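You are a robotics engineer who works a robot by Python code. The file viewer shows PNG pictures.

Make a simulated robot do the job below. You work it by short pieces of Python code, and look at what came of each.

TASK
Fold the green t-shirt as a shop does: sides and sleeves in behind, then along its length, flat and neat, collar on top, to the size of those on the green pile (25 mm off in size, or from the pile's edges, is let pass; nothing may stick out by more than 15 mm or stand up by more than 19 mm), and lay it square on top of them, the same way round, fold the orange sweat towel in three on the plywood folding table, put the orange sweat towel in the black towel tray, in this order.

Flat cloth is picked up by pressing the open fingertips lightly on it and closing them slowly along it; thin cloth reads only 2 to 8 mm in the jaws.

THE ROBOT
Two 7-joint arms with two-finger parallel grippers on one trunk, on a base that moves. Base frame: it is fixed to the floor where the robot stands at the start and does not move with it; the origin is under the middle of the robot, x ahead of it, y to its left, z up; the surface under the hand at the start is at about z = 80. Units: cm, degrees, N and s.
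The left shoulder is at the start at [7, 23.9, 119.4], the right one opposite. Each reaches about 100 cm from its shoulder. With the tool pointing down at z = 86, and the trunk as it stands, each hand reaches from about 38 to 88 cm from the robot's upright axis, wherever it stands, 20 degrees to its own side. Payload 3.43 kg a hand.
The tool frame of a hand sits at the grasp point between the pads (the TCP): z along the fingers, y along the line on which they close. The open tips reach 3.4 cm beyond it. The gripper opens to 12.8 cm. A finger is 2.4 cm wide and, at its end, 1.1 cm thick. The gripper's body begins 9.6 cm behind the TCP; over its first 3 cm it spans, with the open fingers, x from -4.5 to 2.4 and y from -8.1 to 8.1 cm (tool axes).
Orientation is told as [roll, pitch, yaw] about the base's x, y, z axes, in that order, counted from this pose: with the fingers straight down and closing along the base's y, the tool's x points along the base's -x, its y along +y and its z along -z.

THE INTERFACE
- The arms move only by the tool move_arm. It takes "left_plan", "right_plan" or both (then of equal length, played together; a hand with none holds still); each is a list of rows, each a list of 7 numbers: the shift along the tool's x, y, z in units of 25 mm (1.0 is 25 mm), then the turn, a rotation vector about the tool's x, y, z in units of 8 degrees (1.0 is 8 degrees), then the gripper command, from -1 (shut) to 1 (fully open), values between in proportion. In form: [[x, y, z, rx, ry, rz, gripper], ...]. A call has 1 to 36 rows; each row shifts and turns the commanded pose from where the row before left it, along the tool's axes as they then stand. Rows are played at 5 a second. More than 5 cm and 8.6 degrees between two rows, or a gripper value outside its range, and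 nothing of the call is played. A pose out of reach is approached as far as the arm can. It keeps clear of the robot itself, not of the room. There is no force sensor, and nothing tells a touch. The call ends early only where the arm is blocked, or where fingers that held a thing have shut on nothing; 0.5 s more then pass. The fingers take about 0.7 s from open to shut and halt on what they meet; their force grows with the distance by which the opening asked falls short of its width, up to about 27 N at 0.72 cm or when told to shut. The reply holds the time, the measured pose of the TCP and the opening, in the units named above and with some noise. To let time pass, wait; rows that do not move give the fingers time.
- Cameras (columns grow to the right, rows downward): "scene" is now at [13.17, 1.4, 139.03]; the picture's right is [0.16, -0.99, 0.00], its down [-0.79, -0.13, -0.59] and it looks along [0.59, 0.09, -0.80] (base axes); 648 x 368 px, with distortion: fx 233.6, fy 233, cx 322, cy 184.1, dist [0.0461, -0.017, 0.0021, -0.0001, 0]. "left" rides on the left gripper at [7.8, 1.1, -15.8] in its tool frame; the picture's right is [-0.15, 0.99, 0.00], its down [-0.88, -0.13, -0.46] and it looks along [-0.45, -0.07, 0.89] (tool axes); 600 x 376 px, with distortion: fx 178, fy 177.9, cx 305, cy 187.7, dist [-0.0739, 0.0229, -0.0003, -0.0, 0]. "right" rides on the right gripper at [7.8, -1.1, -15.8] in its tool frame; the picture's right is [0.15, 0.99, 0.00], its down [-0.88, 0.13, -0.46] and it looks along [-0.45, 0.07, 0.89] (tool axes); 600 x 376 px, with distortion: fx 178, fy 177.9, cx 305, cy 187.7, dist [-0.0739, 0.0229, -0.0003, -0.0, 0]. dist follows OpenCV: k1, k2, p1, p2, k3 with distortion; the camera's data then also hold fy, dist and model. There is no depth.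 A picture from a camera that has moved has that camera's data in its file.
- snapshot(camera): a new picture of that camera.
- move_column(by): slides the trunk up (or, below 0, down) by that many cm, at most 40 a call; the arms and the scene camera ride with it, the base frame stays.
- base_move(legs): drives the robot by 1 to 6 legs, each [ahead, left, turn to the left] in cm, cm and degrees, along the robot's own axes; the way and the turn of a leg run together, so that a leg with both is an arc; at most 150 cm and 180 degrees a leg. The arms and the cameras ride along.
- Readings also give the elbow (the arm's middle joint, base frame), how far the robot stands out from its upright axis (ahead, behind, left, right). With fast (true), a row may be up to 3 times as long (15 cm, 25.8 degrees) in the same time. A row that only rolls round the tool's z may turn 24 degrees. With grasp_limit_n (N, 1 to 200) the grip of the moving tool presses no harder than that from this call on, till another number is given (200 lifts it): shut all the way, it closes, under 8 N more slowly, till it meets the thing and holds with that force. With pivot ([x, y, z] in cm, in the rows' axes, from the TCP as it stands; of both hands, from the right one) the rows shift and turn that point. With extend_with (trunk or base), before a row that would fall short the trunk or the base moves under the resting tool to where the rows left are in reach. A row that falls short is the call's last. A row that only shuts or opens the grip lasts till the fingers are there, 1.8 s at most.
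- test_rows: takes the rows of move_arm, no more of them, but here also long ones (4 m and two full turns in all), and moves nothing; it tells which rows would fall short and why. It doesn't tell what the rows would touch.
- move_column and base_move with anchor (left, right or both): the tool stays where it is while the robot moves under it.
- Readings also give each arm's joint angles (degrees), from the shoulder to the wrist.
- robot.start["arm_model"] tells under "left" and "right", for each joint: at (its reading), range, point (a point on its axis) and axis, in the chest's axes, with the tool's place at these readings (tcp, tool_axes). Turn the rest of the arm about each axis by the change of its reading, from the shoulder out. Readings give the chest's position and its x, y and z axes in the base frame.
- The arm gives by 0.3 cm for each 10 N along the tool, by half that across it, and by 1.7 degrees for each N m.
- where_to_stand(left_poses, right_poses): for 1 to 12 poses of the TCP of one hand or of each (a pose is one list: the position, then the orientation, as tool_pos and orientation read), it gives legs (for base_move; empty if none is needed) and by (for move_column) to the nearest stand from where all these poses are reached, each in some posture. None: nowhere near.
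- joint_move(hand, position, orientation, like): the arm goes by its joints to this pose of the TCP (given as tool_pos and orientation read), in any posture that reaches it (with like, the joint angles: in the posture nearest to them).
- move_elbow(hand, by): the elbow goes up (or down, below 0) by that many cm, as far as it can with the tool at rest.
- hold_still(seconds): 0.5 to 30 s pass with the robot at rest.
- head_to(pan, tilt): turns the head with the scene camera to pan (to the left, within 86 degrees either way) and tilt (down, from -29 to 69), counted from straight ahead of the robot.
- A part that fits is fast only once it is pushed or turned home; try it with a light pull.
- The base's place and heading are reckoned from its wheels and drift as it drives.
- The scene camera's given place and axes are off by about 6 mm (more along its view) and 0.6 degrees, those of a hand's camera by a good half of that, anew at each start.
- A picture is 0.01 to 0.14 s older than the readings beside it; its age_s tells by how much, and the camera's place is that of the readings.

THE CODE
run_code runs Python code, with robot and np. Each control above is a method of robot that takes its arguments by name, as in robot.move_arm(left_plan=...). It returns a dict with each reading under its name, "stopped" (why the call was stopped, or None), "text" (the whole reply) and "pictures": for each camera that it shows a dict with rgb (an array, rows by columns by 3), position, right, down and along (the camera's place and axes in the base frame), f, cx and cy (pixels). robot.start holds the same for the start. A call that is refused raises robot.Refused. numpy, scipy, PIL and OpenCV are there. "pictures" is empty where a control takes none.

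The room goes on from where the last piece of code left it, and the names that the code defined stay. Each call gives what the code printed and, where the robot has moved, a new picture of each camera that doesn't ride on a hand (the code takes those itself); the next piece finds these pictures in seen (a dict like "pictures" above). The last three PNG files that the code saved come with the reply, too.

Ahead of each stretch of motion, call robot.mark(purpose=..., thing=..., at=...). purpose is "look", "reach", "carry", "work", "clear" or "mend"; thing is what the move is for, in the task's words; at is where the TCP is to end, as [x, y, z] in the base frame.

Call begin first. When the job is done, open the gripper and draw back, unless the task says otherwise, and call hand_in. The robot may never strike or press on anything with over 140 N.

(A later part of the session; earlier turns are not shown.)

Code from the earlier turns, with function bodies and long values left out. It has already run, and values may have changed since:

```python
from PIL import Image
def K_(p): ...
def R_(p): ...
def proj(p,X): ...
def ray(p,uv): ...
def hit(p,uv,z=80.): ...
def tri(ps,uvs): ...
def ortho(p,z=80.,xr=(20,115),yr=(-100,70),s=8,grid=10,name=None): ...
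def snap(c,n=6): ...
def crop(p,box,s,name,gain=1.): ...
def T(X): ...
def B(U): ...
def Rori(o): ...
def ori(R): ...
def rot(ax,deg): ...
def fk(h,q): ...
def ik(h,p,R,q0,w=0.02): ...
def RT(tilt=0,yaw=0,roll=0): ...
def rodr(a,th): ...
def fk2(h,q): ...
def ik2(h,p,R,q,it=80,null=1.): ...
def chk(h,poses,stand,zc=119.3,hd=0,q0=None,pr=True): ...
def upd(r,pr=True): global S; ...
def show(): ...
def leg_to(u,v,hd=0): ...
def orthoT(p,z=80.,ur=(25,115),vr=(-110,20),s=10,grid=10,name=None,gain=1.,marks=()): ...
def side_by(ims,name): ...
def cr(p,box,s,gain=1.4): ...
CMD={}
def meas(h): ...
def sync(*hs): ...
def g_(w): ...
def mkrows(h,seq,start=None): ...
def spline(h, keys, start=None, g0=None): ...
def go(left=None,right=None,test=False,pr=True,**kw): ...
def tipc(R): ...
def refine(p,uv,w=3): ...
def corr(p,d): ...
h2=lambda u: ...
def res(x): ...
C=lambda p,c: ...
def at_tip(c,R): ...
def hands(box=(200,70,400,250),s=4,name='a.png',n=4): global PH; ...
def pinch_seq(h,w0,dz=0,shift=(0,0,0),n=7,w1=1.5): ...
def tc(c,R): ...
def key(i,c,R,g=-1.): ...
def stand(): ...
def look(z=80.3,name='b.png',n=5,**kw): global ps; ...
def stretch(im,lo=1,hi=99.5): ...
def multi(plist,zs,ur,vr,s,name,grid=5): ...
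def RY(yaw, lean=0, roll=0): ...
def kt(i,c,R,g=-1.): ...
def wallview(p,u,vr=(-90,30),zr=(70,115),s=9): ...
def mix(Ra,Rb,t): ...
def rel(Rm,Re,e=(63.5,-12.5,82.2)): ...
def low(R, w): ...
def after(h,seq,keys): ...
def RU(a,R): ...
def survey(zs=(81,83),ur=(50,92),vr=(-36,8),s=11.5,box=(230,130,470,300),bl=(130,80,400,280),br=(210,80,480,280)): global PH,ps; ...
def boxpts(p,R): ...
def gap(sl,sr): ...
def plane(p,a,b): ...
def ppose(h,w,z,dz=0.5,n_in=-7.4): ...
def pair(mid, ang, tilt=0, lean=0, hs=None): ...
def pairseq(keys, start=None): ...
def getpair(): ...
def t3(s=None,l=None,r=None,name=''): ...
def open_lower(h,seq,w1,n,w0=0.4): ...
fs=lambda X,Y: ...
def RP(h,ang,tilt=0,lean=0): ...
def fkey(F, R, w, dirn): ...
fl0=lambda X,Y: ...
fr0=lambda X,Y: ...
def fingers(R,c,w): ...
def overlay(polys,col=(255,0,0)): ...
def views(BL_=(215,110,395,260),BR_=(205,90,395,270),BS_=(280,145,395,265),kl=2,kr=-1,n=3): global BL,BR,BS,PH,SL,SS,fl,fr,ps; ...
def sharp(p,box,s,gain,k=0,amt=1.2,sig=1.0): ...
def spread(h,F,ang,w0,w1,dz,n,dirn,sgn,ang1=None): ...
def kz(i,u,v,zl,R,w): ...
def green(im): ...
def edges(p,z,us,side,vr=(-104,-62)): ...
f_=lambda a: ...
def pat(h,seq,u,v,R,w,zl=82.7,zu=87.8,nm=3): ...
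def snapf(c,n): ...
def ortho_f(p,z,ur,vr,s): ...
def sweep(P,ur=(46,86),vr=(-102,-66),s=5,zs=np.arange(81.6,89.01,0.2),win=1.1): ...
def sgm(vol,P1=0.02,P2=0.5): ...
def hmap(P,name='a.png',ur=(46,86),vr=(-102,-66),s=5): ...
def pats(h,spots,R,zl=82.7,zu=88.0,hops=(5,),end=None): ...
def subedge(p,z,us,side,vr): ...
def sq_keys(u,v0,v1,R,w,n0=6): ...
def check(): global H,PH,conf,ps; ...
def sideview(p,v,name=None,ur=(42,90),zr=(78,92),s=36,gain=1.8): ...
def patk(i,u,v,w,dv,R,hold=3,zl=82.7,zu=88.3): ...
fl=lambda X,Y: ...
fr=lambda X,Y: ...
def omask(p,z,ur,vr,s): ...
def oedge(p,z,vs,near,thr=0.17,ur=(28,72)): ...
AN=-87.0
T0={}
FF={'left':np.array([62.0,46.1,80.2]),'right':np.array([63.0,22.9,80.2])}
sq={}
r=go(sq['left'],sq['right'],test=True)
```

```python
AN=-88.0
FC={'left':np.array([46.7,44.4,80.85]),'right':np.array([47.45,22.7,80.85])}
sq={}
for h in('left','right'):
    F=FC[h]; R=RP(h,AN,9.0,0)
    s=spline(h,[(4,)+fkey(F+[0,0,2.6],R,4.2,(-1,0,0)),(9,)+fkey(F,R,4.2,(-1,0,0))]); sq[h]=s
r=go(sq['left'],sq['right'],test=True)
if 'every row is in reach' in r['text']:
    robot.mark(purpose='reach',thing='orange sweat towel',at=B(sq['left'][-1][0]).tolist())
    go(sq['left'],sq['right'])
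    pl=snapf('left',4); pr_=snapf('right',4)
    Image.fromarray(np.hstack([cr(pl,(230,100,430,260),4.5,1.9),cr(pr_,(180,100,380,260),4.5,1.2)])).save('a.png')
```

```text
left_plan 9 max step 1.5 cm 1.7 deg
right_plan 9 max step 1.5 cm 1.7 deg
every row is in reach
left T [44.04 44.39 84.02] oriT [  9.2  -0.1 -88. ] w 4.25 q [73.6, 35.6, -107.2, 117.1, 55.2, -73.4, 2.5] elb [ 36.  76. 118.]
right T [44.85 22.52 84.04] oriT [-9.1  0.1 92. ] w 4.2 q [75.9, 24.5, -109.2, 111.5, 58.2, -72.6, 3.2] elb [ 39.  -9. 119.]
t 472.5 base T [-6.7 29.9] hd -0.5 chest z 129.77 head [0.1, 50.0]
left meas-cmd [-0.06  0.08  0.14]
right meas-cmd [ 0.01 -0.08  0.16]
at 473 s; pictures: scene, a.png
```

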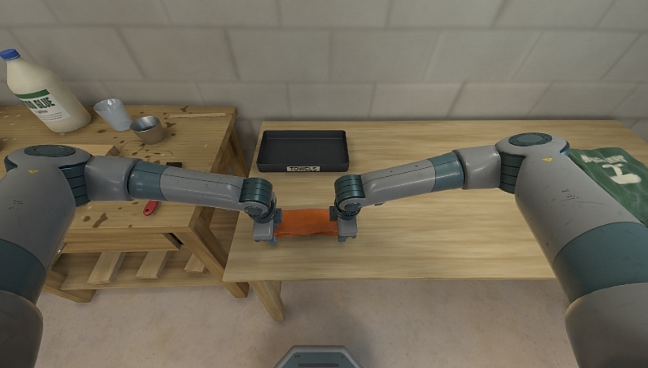

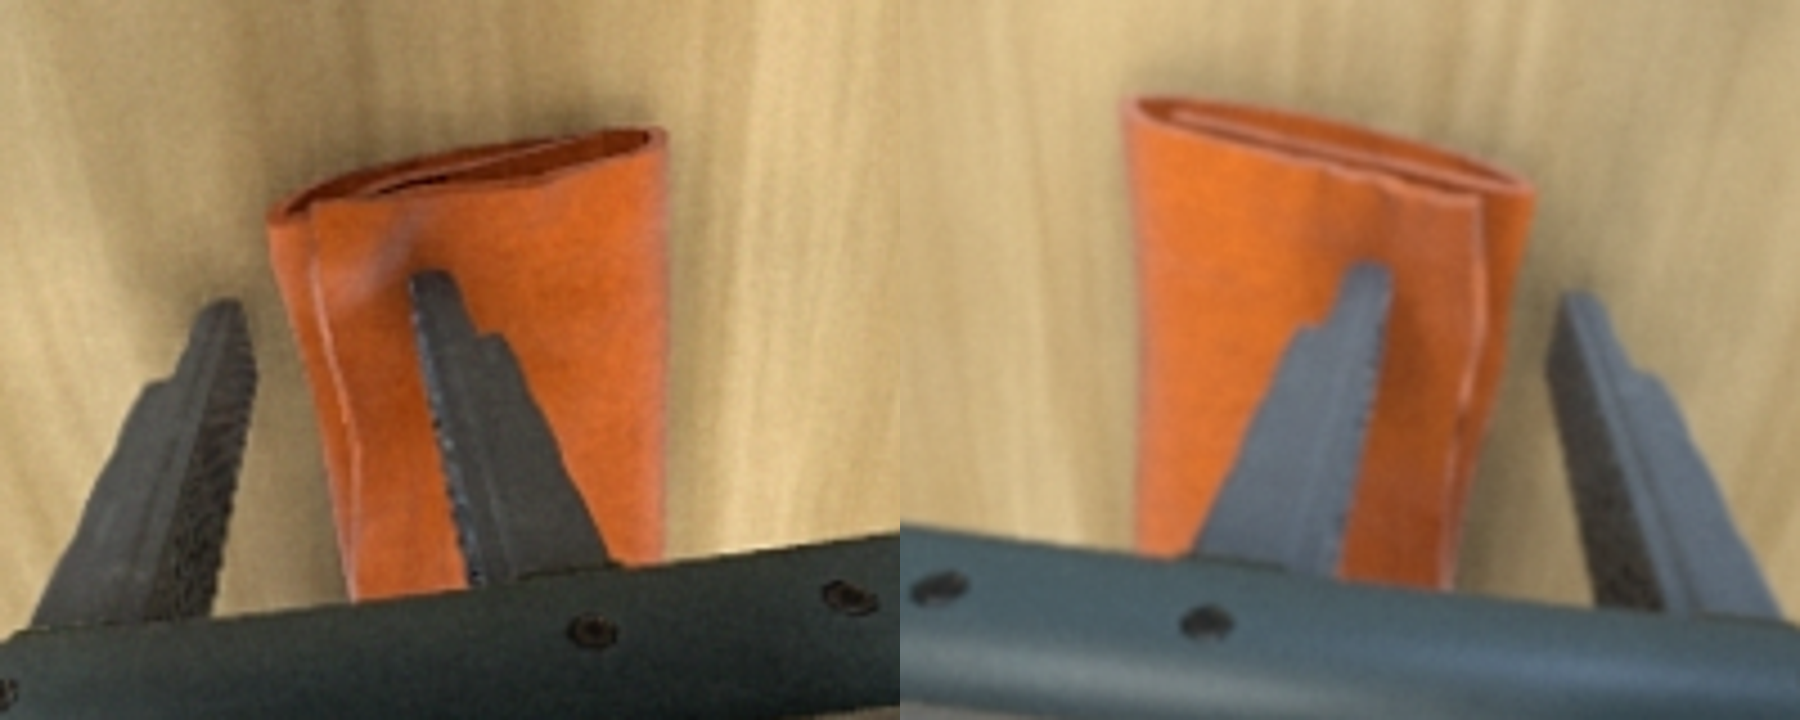

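```python
sq={}
for h in('left','right'):
    F=FC[h]
    s=[fkey(F,RP(h,AN,t,0),w,(-1,0,0)) for w,t in[(3.7,9.6),(3.2,10.7),(2.7,12.0),(2.25,13.5),(1.8,15.0),(1.4,16.5)]]
    R=s[-1][1]; p,_,_=fkey(F+[0,0,0.05],R,0.9,(-1,0,0))
    s+=[(p,R,-1.)]*4
    sq[h]=s
robot.mark(purpose='reach',thing='orange sweat towel',at=B(sq['left'][-1][0]).tolist())
go(sq['left'],sq['right'])
pl=snapf('left',6); pr_=snapf('right',6); ps=snapf('scene',4)
Image.fromarray(np.hstack([cr(pl,(250,110,400,230),6,1.9),cr(pr_,(210,110,360,230),6,1.2)])).save('a.png')
orthoT(ps,81.5,(34,66),(10,58),20,5,'b.png',1.2)
```

```text
left T [45.17 44.24 84.25] oriT [ 16.5  -0.1 -88.3] w 0.72 q [72.5, 35.7, -107.7, 119.4, 45.6, -75.0, 6.7] elb [ 35.  76. 118.]
right T [45.94 22.65 84.3 ] oriT [-16.7  -0.2  92.2] w 0.75 q [75.1, 24.8, -110.0, 114.2, 48.4, -74.0, 8.0] elb [ 39. -10. 118.]
t 474.6 base T [-6.7 29.9] hd -0.5 chest z 129.75 head [0.1, 50.0]
left meas-cmd [-0.13 -0.11  0.22]
right meas-cmd [-0.11  0.    0.27]
at 475 s; pictures: scene, a.png, b.png
```

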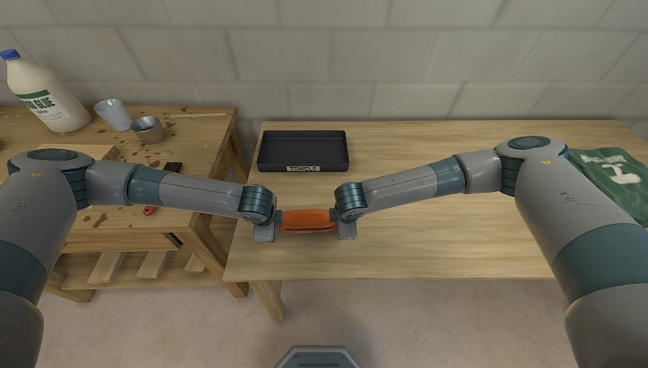

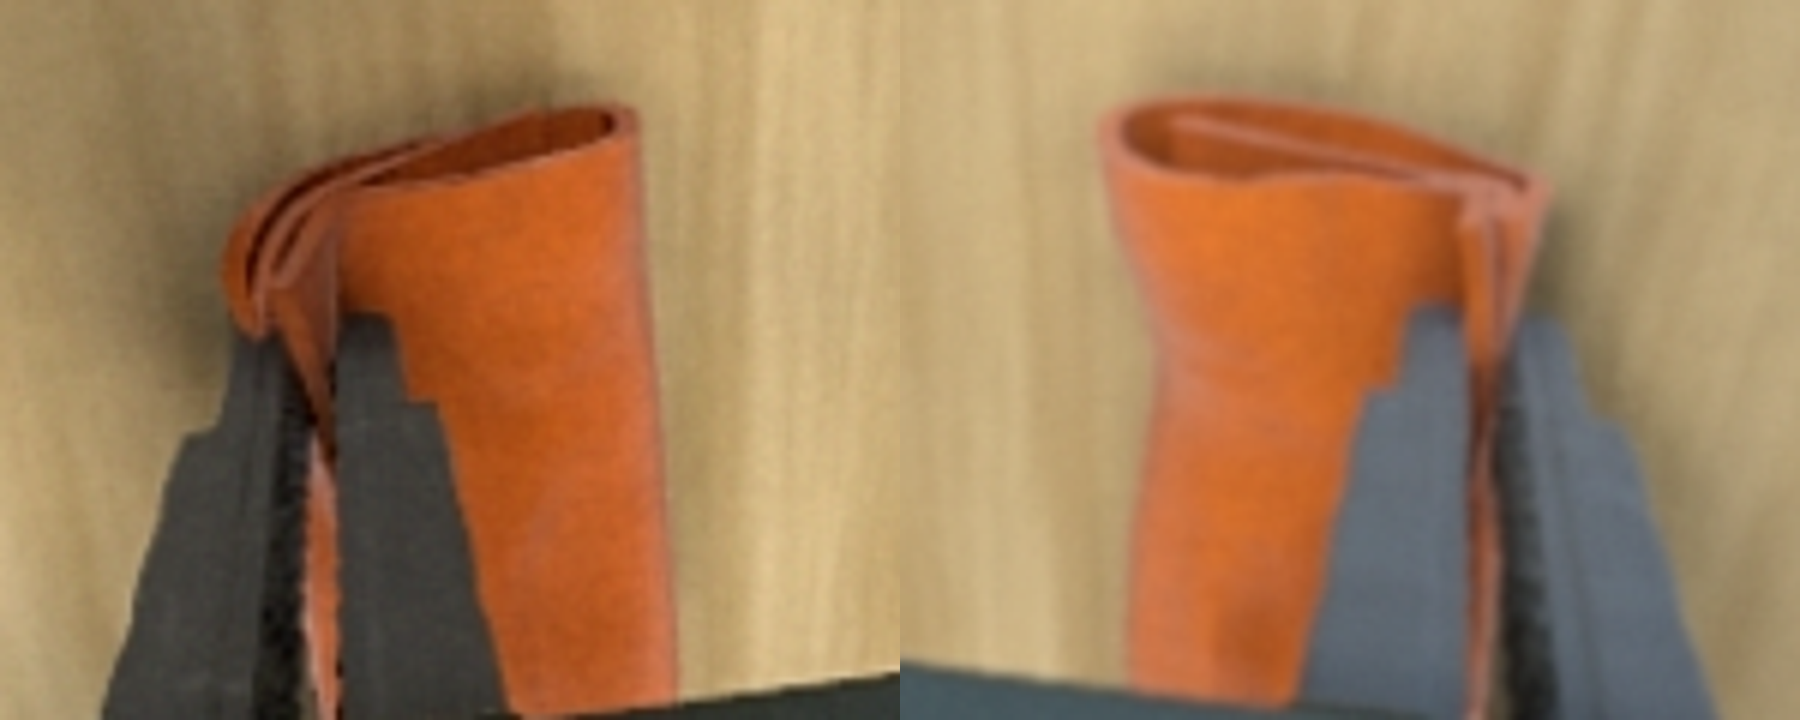

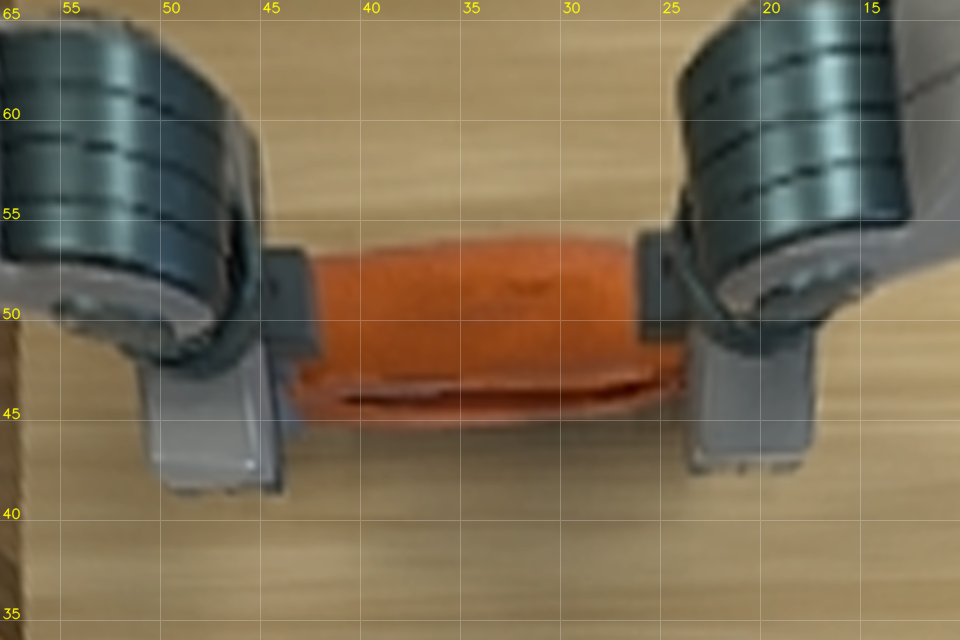

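```python
cl=CMD['left'][0]+3.4*CMD['left'][1][:,2]; cr_=CMD['right'][0]+3.4*CMD['right'][1][:,2]
d=cr_-cl; HS=np.linalg.norm(d)/2; a0=np.degrees(np.arctan2(d[1],d[0])); m0=(cl+cr_)/2; print(m0,HS,a0)
PAIR=(m0,a0,16.5,0)
k=[(5,m0+[1.0,0,4.2],a0,25,0)]
sq=pairseq(k)
robot.mark(purpose='carry',thing='orange sweat towel',at=B([80.5,47.3,84.8]).tolist())
go(sq['left'],sq['right']); PAIR=k[-1][1:]
pl=snapf('left',4); pr_=snapf('right',4); ps=snapf('scene',3)
Image.fromarray(np.hstack([cr(pl,(250,110,400,230),6,1.9),cr(pr_,(210,110,360,230),6,1.2)])).save('a.png')
crop(ps,(240,160,380,260),7,'b.png',1.3)
```

```text
[46.64379396 33.53494195 80.77219309] 10.856478480612394 -88.02051906590616
left T [45.77 44.35 87.98] oriT [ 24.8   0.1 -88.1] w 0.68 q [74.0, 36.6, -107.3, 126.0, 38.0, -81.0, 11.8] elb [ 35.  77. 119.]
right T [46.62 22.54 88.05] oriT [-24.7  -0.1  92.1] w 0.68 q [77.8, 25.3, -110.6, 120.6, 41.4, -79.1, 14.1] elb [ 39. -10. 120.]
t 476.1 base T [-6.7 29.9] hd -0.5 chest z 129.63 head [0.1, 50.0]
left meas-cmd [-0.06  0.02 -0.07]
right meas-cmd [ 0.04 -0.1  -0.  ]
at 476 s; pictures: scene, a.png, b.png
```

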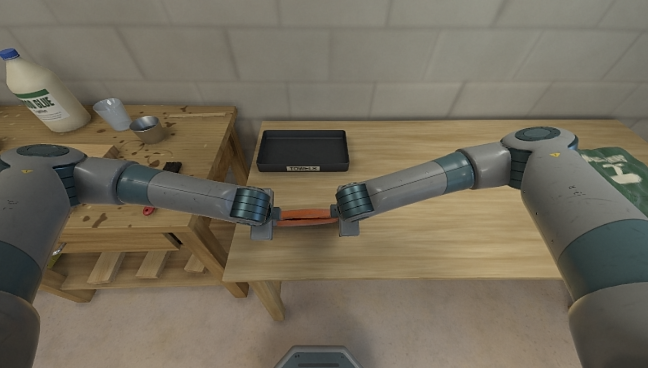

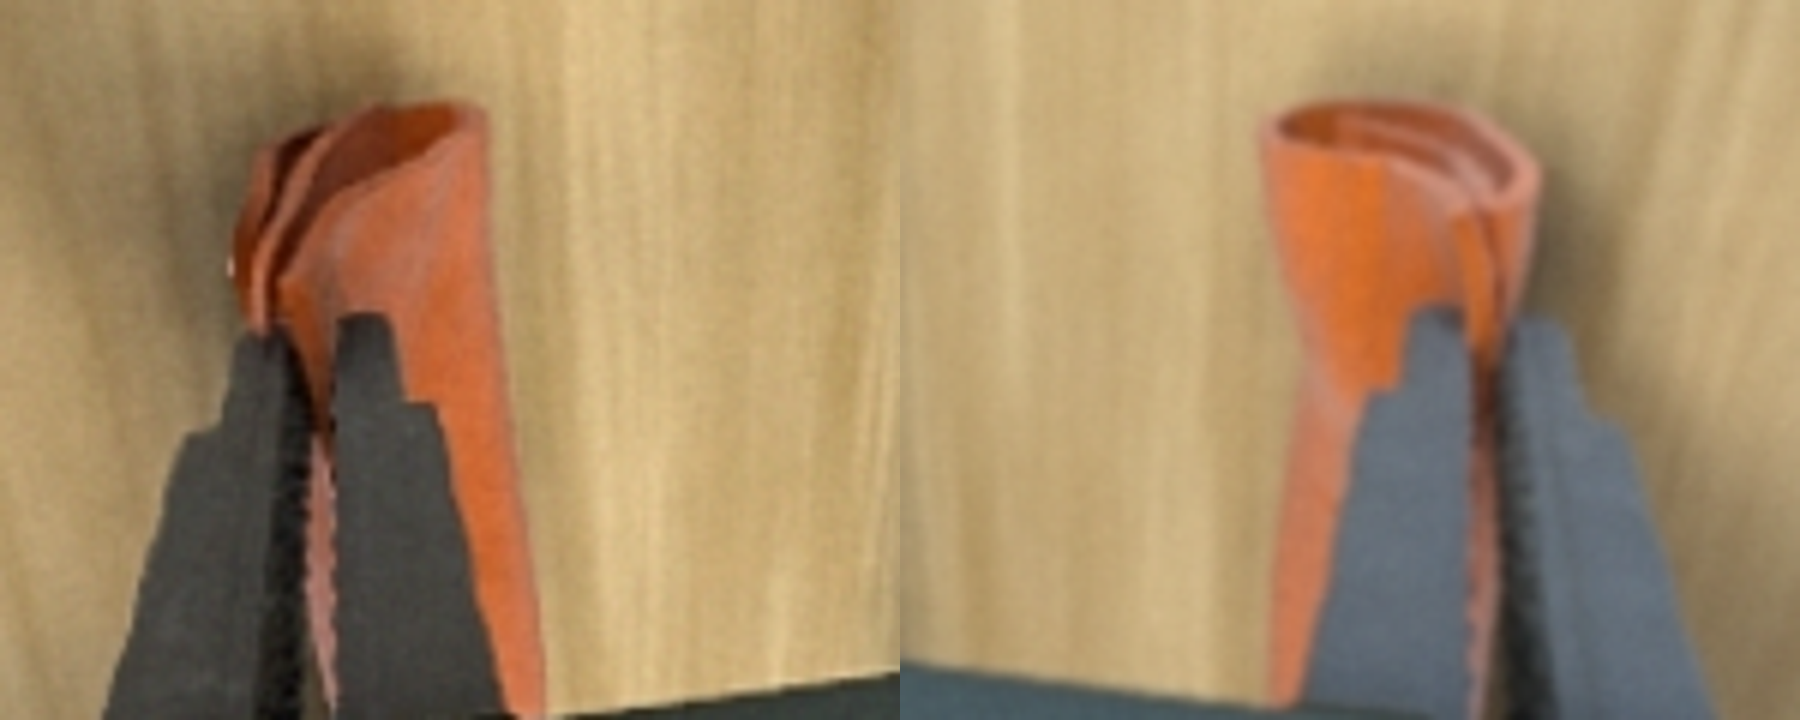

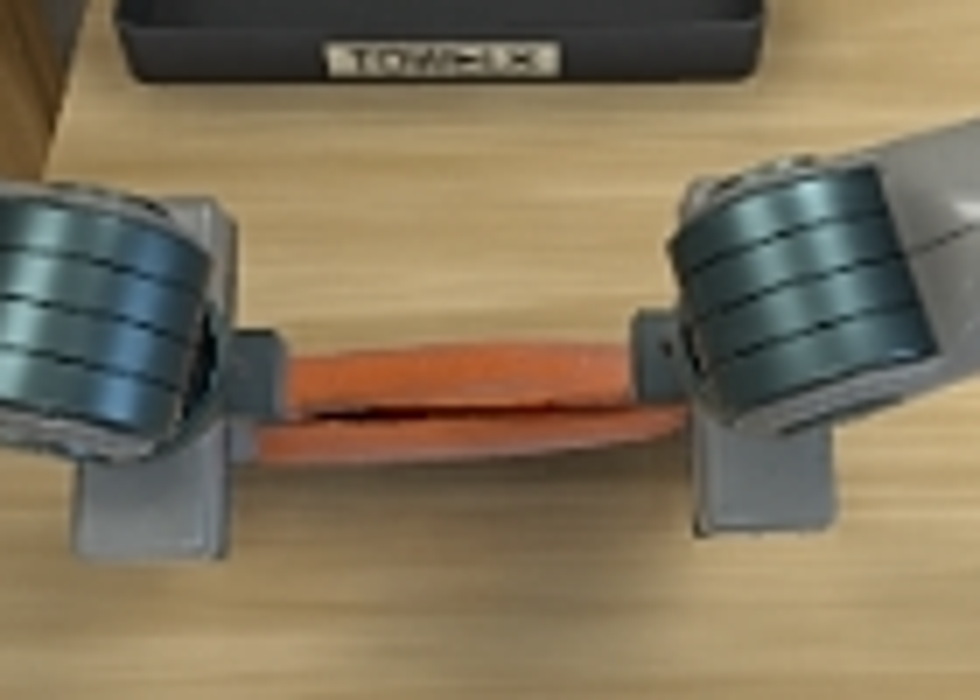

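```python
k=[(4,np.array([51.5,33.8,91.0]),-88.2,31,0),(8,np.array([61.5,34.8,94.6]),-88.6,38,0),(13,np.array([75.5,36.0,95.0]),-89.0,42,0),(18,np.array([84.0,36.4,91.5]),-89.2,42,0)]
sq=pairseq(k)
r=go(sq['left'],sq['right'],test=True)
if 'every row is in reach' in r['text']:
    go(sq['left'],sq['right']); PAIR=k[-1][1:]
    pl=snapf('left',6); pr_=snapf('right',6); ps=snapf('scene',4)
    Image.fromarray(np.hstack([cr(pl,(170,60,450,280),3.2,2.2),cr(pr_,(160,60,440,280),3.2,1.5)])).save('a.png')
    crop(ps,(235,105,375,195),8,'b.png',1.5)
    a=orthoT(pl,84.4,(68,100),(36,60),28,2,None,2.4); b=orthoT(pr_,84.4,(68,100),(13,37),28,2,None,1.6)
    Image.fromarray(np.hstack([a,b])).save('c.png')
```

```text
left_plan 18 max step 3.0 cm 2.0 deg
right_plan 18 max step 3.0 cm 2.0 deg
every row is in reach
left T [81.54 47.22 94.  ] oriT [ 41.7  -0.2 -89.4] w 0.68 q [81.5, 23.6, -103.5, 68.0, 47.9, -47.6, -21.4] elb [ 41.  68. 123.]
right T [81.9  25.45 94.06] oriT [-41.8   0.   91. ] w 0.68 q [81.5, 8.2, -104.9, 57.9, 49.6, -49.7, -19.3] elb [ 43.   3. 122.]
t 480.7 base T [-6.7 29.9] hd -0.5 chest z 129.59 head [0.1, 50.0]
left meas-cmd [-0.04 -0.   -0.03]
right meas-cmd [ 0.02 -0.07  0.03]
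at 481 s; pictures: scene, a.png, b.png, c.png
```

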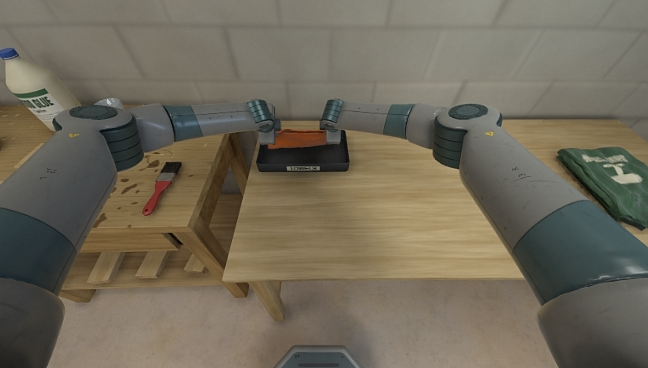

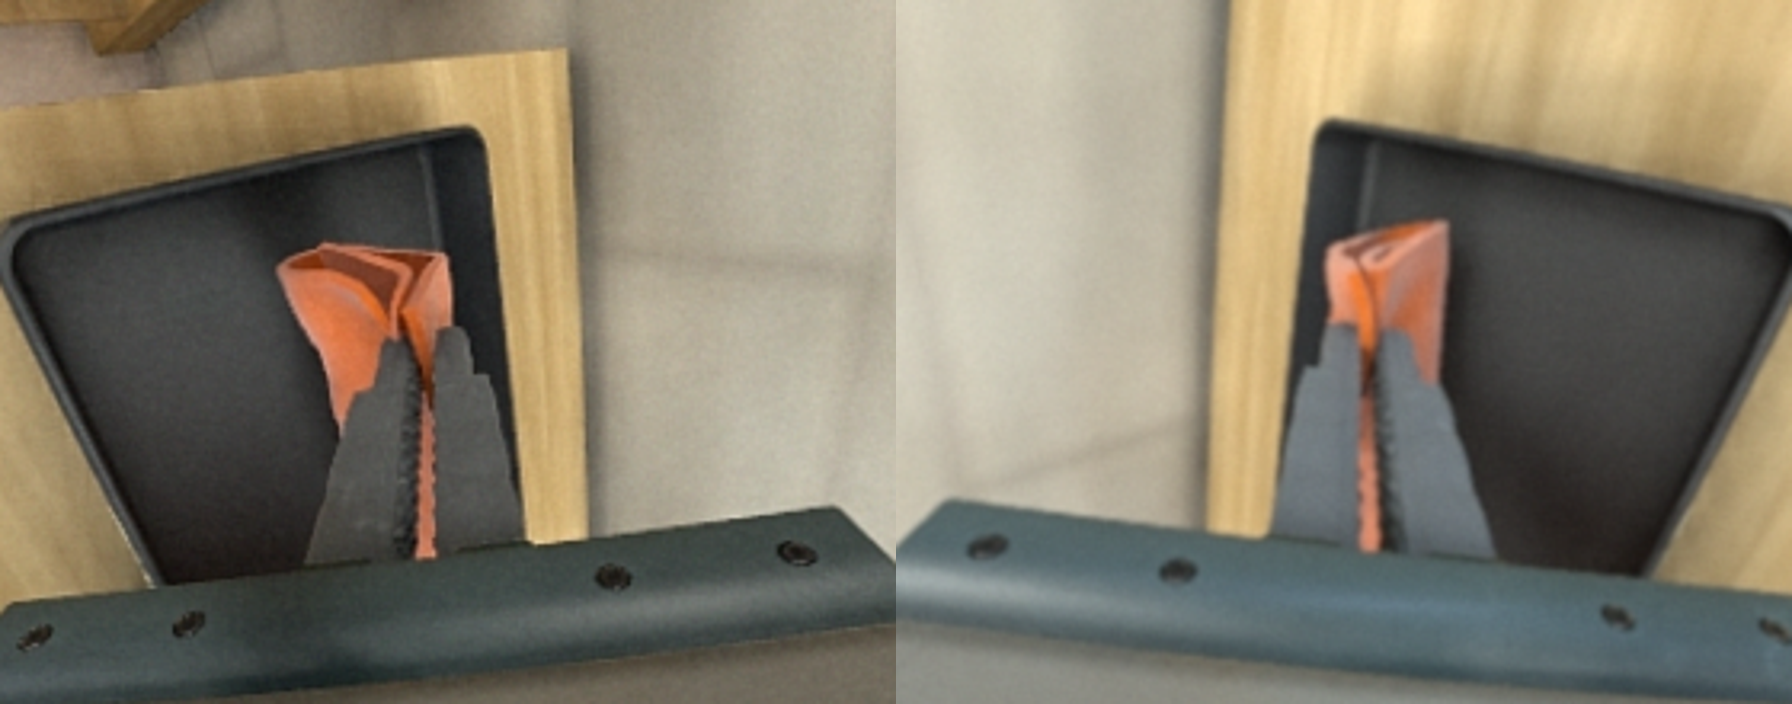

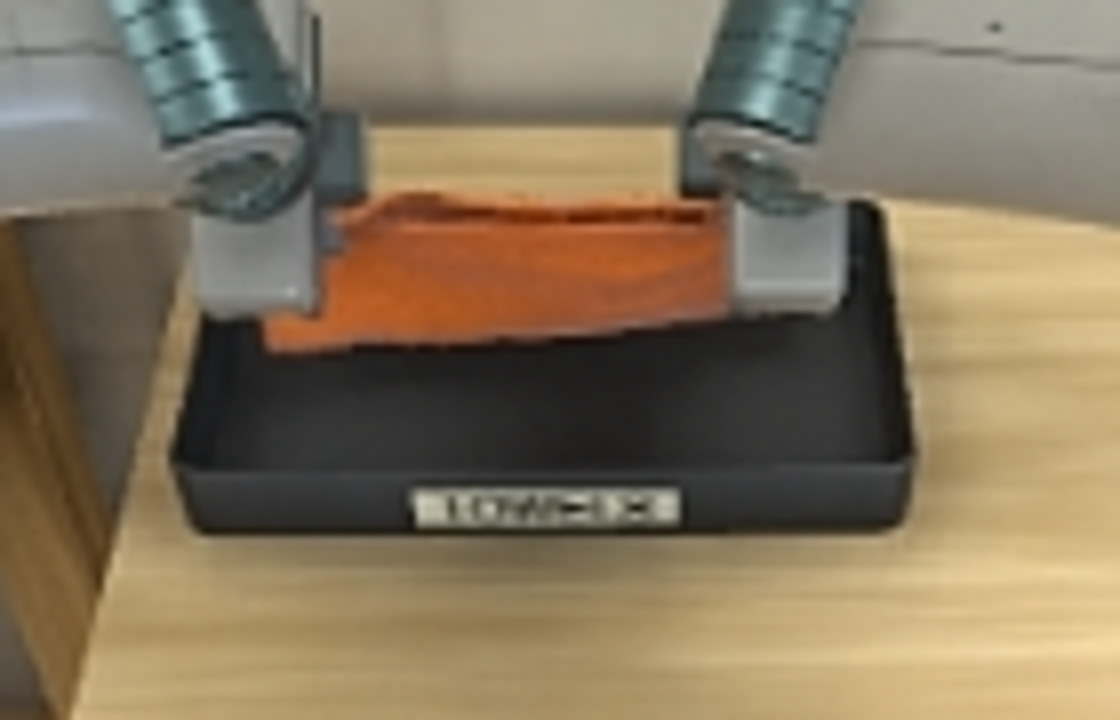

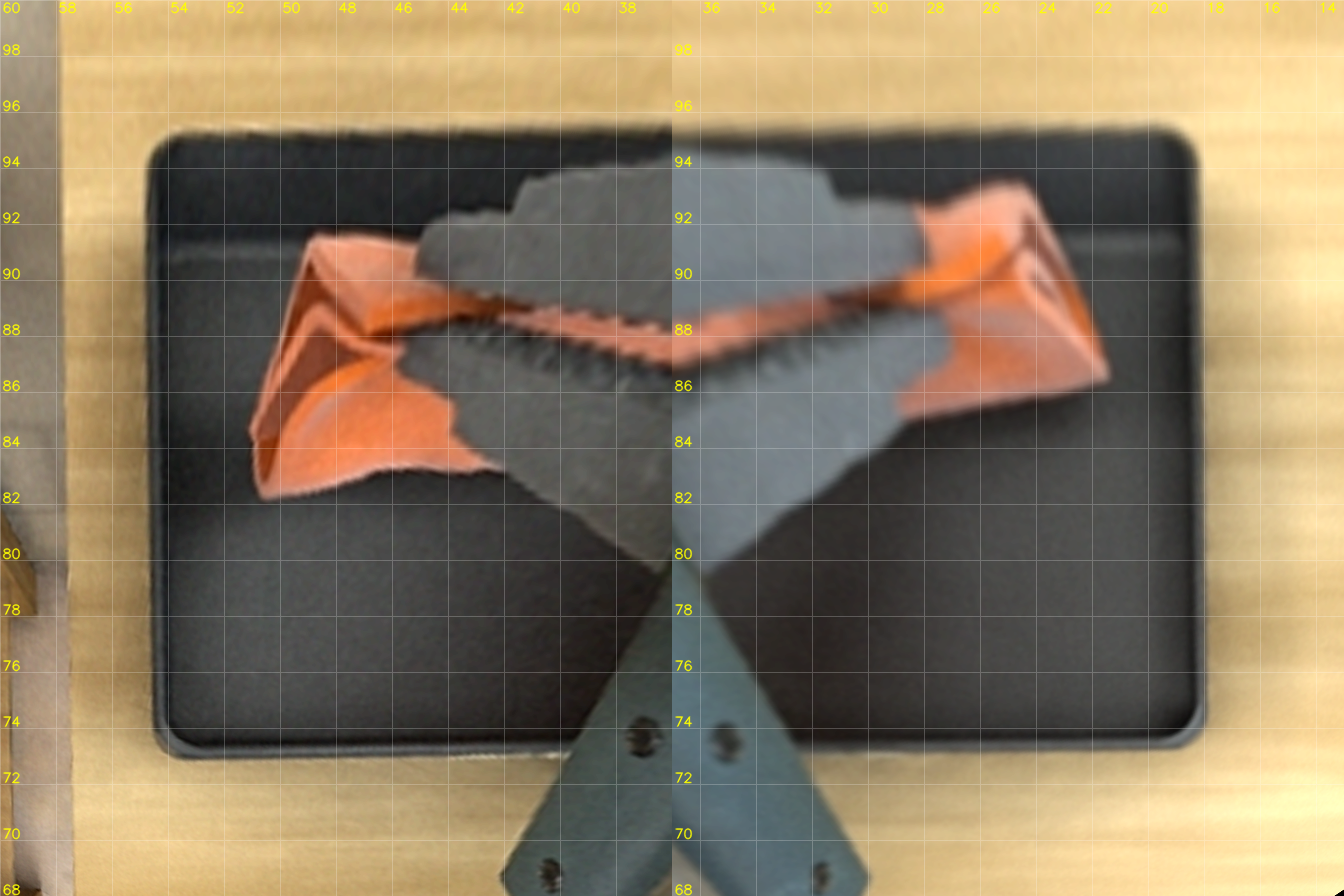

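```python
X,e=tri([ps,pl],[np.array([235+268/8-.5,105+350/8-.5]),np.array([170+282/3.2-.5,60+268/3.2-.5])]); print('left lower fold end',T(X).round(1),e)
print('cams',T(pl['position']).round(1),T(pr_['position']).round(1),T(ps['position']).round(1))
for z in(84,85,86):
    print(z,'right lower fold end',T(hit(pr_,np.array([[160+(1446-896)/3.2-.5,60+222/3.2-.5]]),z)[0]).round(1),'scene bottom edge',[T(hit(ps,np.array([[235+x/8-.5,105+y/8-.5]]),z)[0]).round(1).tolist() for x,y in[(330,351),(500,341),(720,315)]])
```

```text
left lower fold end [82.2 50.8 84.6] [array([ 0.3, -0.3]), array([-1.2, -0.8])]
cams [ 72.   55.  106.6] [ 72.6  17.7 106.6] [  8.   29.7 149.7]
84 right lower fold end [86.8 21.5 84. ] scene bottom edge [[82.7, 47.9, 84.0], [83.6, 39.0, 84.0], [85.9, 27.4, 84.0]]
85 right lower fold end [86.2 21.3 85. ] scene bottom edge [[81.6, 47.6, 85.0], [82.5, 38.9, 85.0], [84.7, 27.4, 85.0]]
86 right lower fold end [85.6 21.2 86. ] scene bottom edge [[80.4, 47.3, 86.0], [81.3, 38.8, 86.0], [83.5, 27.5, 86.0]]
at 481 s; pictures: none, as the robot has not moved
```

```python
k=[(4,np.array([88.8,36.45,89.6]),-89.3,40,0),(7,np.array([89.8,36.45,87.4]),-89.3,37,0),(10,np.array([87.2,36.45,86.6]),-89.3,35,0),(14,np.array([83.6,36.45,84.8]),-89.3,33,0)]
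sq=pairseq(k)
r=go(sq['left'],sq['right'],test=True)
if 'every row is in reach' in r['text']:
    go(sq['left'],sq['right']); PAIR=k[-1][1:]
    pl=snapf('left',6); pr_=snapf('right',6); ps=snapf('scene',4)
    Image.fromarray(np.hstack([cr(pl,(190,70,450,270),3.45,2.2),cr(pr_,(160,70,420,270),3.45,1.5)])).save('a.png')
    crop(ps,(235,105,375,195),8,'b.png',1.5)
    a=orthoT(pl,81.5,(70,98),(36,58),32,2,None,2.2); b=orthoT(pr_,81.5,(70,98),(15,37),32,2,None,1.5)
    Image.fromarray(np.hstack([a,b])).save('c.png')
```

```text
left_plan 14 max step 1.6 cm 1.1 deg
right_plan 14 max step 1.6 cm 1.1 deg
right hand would fall short: row 5, 6, 7 (row 5: the arm is stretched; short by 0.3 cm and 0.0 degrees; another posture of the arm reaches the last pose; with extend_with the robot looks for a place from which the rows are in reach)
at 481 s; pictures: scene
```

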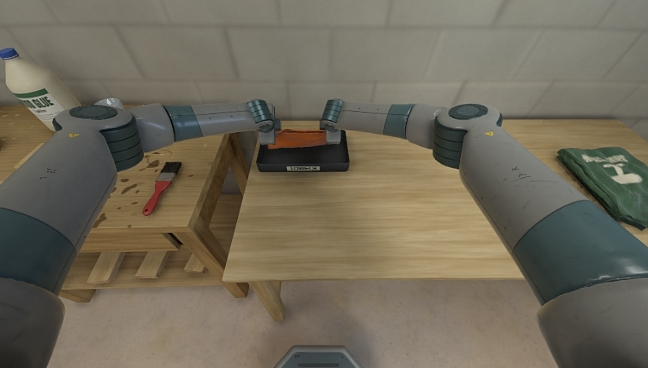

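```python
k=[(4,np.array([88.4,36.45,89.6]),-91.0,44,0),(7,np.array([89.2,36.45,87.3]),-91.5,44,0),(10,np.array([86.8,36.45,86.5]),-90.8,40,0),(14,np.array([83.4,36.45,84.8]),-89.6,35,0)]
sq=pairseq(k)
r=go(sq['left'],sq['right'],test=True)
if 'every row is in reach' in r['text']:
    go(sq['left'],sq['right']); PAIR=k[-1][1:]
    pl=snapf('left',6); pr_=snapf('right',6); ps=snapf('scene',4)
    Image.fromarray(np.hstack([cr(pl,(190,70,450,270),3.45,2.2),cr(pr_,(160,70,420,270),3.45,1.5)])).save('a.png')
    crop(ps,(235,105,375,195),8,'b.png',1.5)
    a=orthoT(pl,81.5,(70,98),(36,58),32,2,None,2.2); b=orthoT(pr_,81.5,(70,98),(15,37),32,2,None,1.5)
    Image.fromarray(np.hstack([a,b])).save('c.png')
```

```text
left_plan 14 max step 1.5 cm 1.7 deg
right_plan 14 max step 1.4 cm 1.7 deg
every row is in reach
left T [81.44 47.29 87.57] oriT [ 35.2   0.2 -89.5] w 0.65 q [77.2, 19.0, -103.9, 56.5, 57.2, -44.6, -31.5] elb [ 41.  64. 120.]
right T [81.59 25.58 87.59] oriT [-35.3   0.2  90.2] w 0.65 q [76.0, 3.0, -103.2, 44.2, 57.6, -47.4, -30.4] elb [ 42.   7. 119.]
t 484.5 base T [-6.7 29.9] hd -0.5 chest z 129.7 head [0.1, 50.0]
left meas-cmd [ 0.06 -0.   -0.02]
right meas-cmd [ 0.06 -0.    0.  ]
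at 485 s; pictures: scene, a.png, b.png, c.png
```

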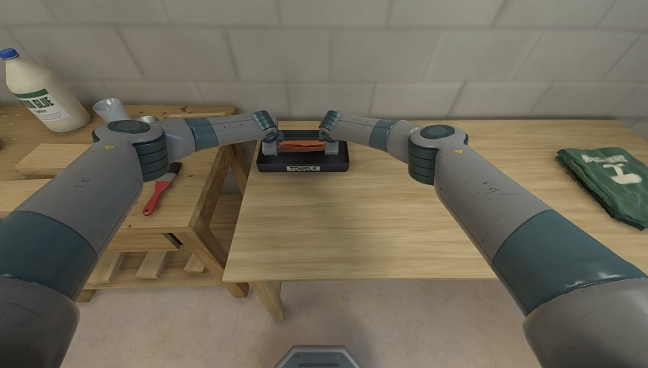

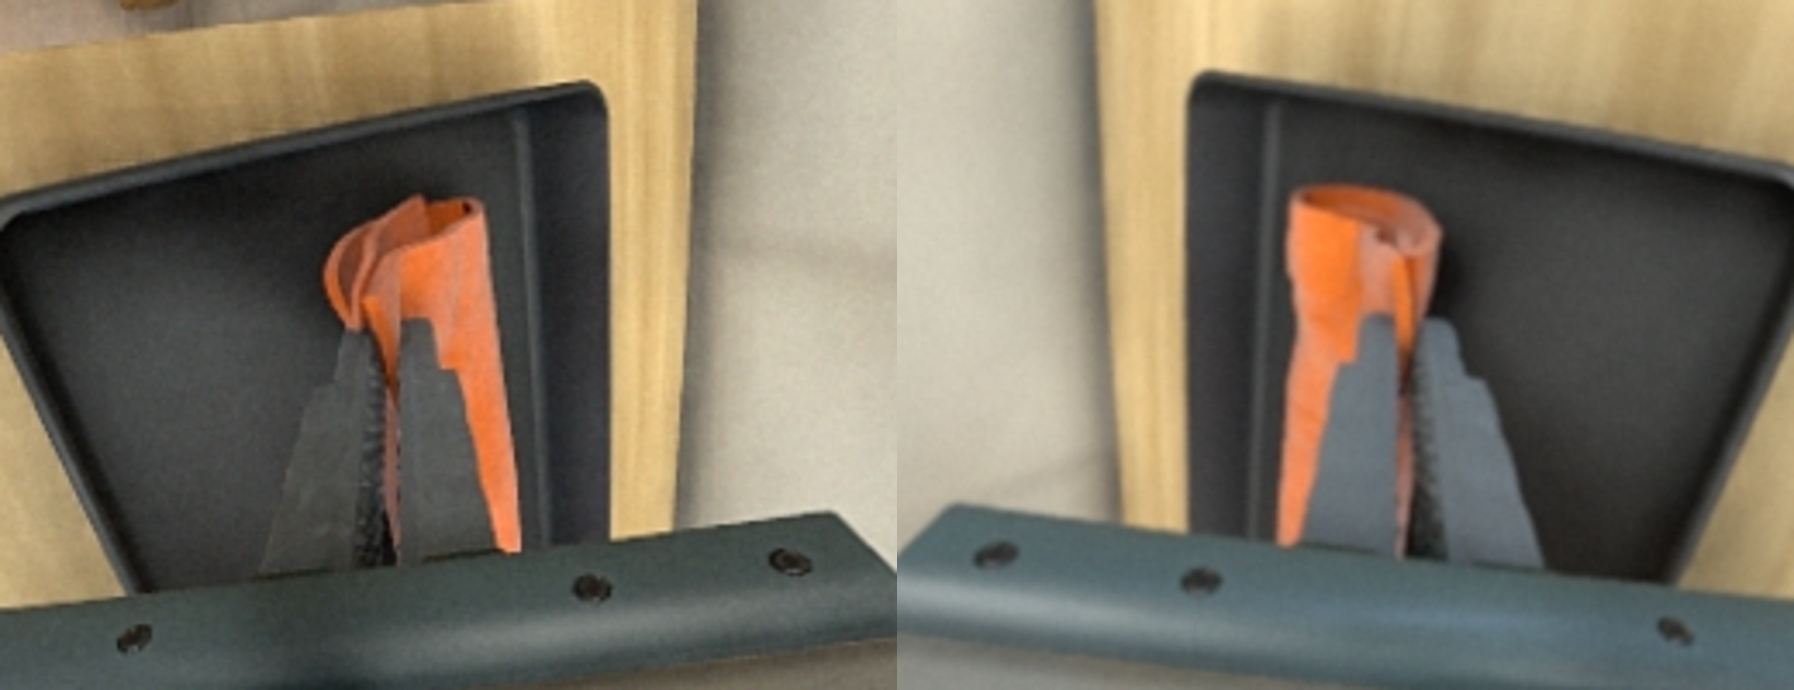

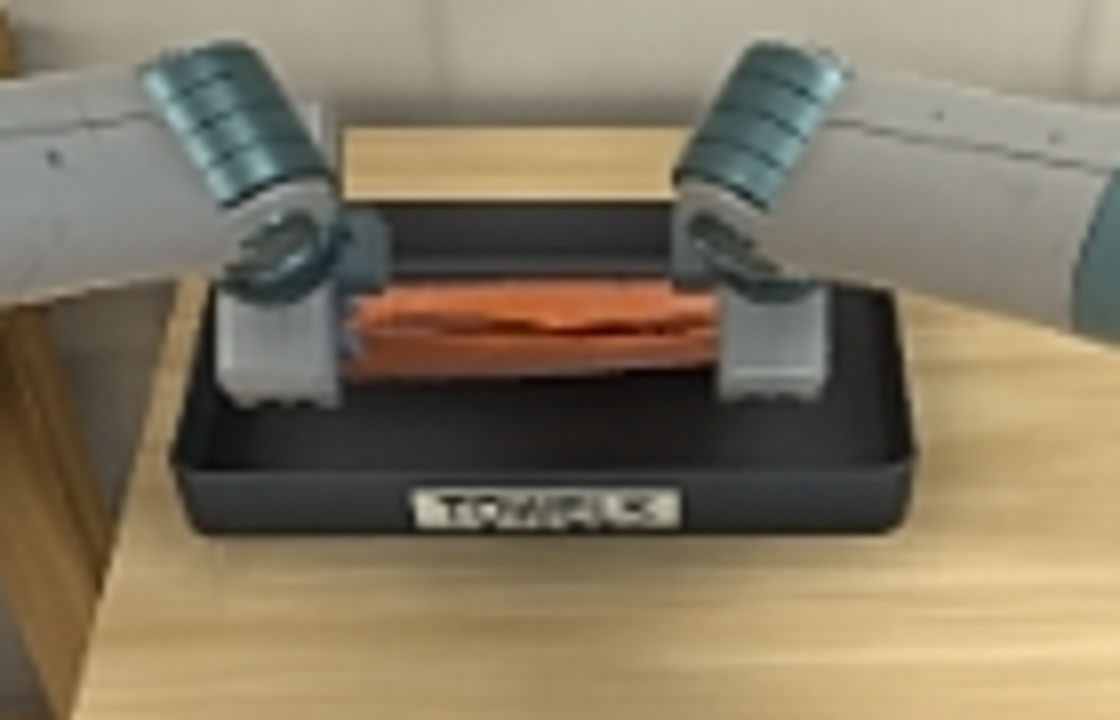

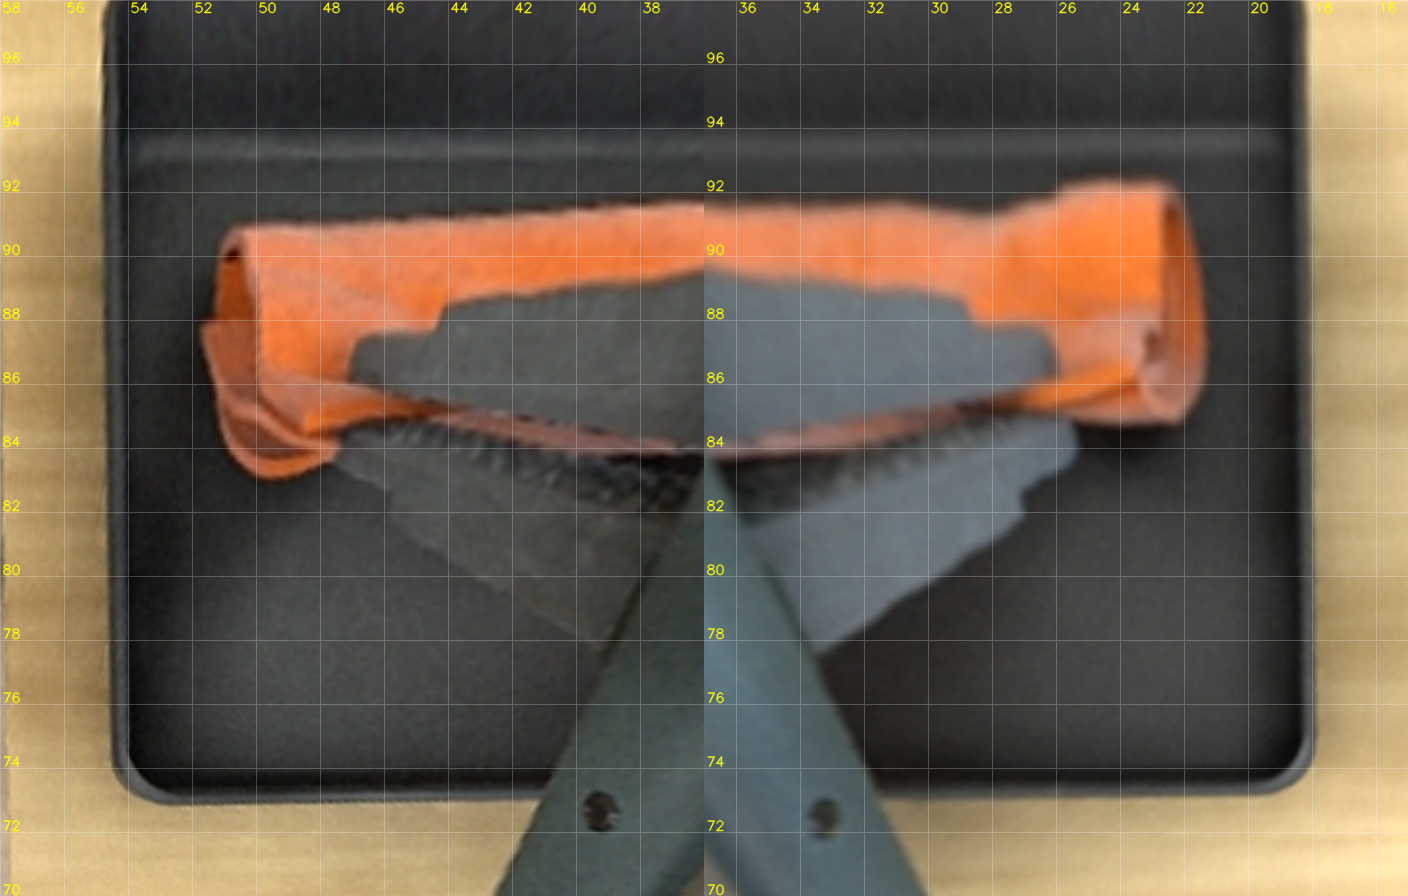

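```python
k=[(4,np.array([82.7,36.45,81.9]),-89.3,36,0)]
sq=pairseq(k)
for h in('left','right'):
    s=sq[h]; s+=open_lower(h,s,3.3,5,0.7); s+=[s[-1]]
    p,R=s[-1][:2]; c=p+3.4*R[:,2]
    s+=after(h,s,[key(4,c+[-2.7,0,0.55],RP(h,-89.3,29,0),g_(3.3)),key(7,c+[-3.6,0,3.2],RP(h,-89.3,26,0),g_(3.6)),key(11,c+[-3.6,0,8.0],RP(h,-89.3,24,0),g_(4.5))])
r=go(sq['left'],sq['right'],test=True)
# clearance of the near finger's back from the front rim
def rimgap(p,R,g):
    w=max(0.7,(g+1)*6.4); y=R[:,1]*np.sign(-R[0,1]); tip=p+3.4*R[:,2]
    P=np.array([tip-s_*R[:,2]+(w/2+t_)*y for s_,t_ in[(0,1.1),(2.5,1.3),(2.7,1.8),(4,2.1),(5,2.3),(6,2.5),(8,2.9),(10,3.4)]]+[tip-13*R[:,2]+8.1*y])
    return round(float(np.hypot(P[:,0]-73.6,P[:,2]-84.4).min()),1)
print([rimgap(*x) for x in sq['left']])
if 'every row is in reach' in r['text'] and min(rimgap(*x) for x in sq['left'])>1.2:
    go(sq['left'][:10],sq['right'][:10]); PAIR=k[-1][1:]
    robot.mark(purpose='clear',thing='orange sweat towel',at=B(sq['left'][-1][0]).tolist())
    go(sq['left'][10:],sq['right'][10:])
    pl=snapf('left',6); pr_=snapf('right',6); ps=snapf('scene',4)
    Image.fromarray(np.hstack([cr(pl,(190,70,450,290),3.45,2.2),cr(pr_,(160,70,420,290),3.45,1.5)])).save('a.png')
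    crop(ps,(235,105,375,195),8,'b.png',1.5)
    a=orthoT(pl,81.5,(70,98),(36,58),32,2,None,2.2); b=orthoT(pr_,81.5,(70,98),(15,37),32,2,None,1.5)
    Image.fromarray(np.hstack([a,b])).save('c.png')
```

```text
left_plan 21 max step 1.5 cm 2.1 deg
right_plan 21 max step 1.5 cm 2.1 deg
every row is in reach
[4.9, 4.1, 3.1, 2.6, 2.6, 2.6, 2.6, 2.6, 2.6, 2.6, 2.6, 2.3, 2.1, 1.9, 2.1, 2.5, 3.1, 3.9, 4.6, 5.5, 5.9]
left T [81.65 47.3  85.38] oriT [ 36.    0.  -89.4] w 3.3 q [74.9, 17.9, -103.4, 53.5, 55.4, -42.3, -31.3] elb [ 41.  64. 118.]
right T [81.97 25.44 85.39] oriT [-35.9   0.   90.7] w 3.3 q [73.6, 1.5, -102.5, 39.7, 57.0, -44.3, -32.6] elb [ 41.   8. 117.]
t 486.9 base T [-6.7 29.9] hd -0.5 chest z 129.7 head [0.1, 50.0]
left meas-cmd [ 0.03  0.01 -0.03]
right meas-cmd [ 0.08 -0.14 -0.02]
left T [78.59 47.29 93.8 ] oriT [ 24.1  -0.1 -89.4] w 4.5 q [83.0, 21.1, -100.3, 60.8, 71.9, -58.2, -41.3] elb [ 41.  66. 124.]
right T [78.87 25.47 93.77] oriT [-24.1   0.1  90.7] w 4.6 q [81.5, 5.3, -98.1, 49.2, 70.2, -60.9, -39.7] elb [ 43.   5. 123.]
t 490.1 base T [-6.7 29.9] hd -0.5 chest z 129.72 head [0.1, 50.0]
left meas-cmd [-0.05 -0.01  0.03]
right meas-cmd [-0.03 -0.12 -0.  ]
at 490 s; pictures: scene, a.png, b.png, c.png
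```

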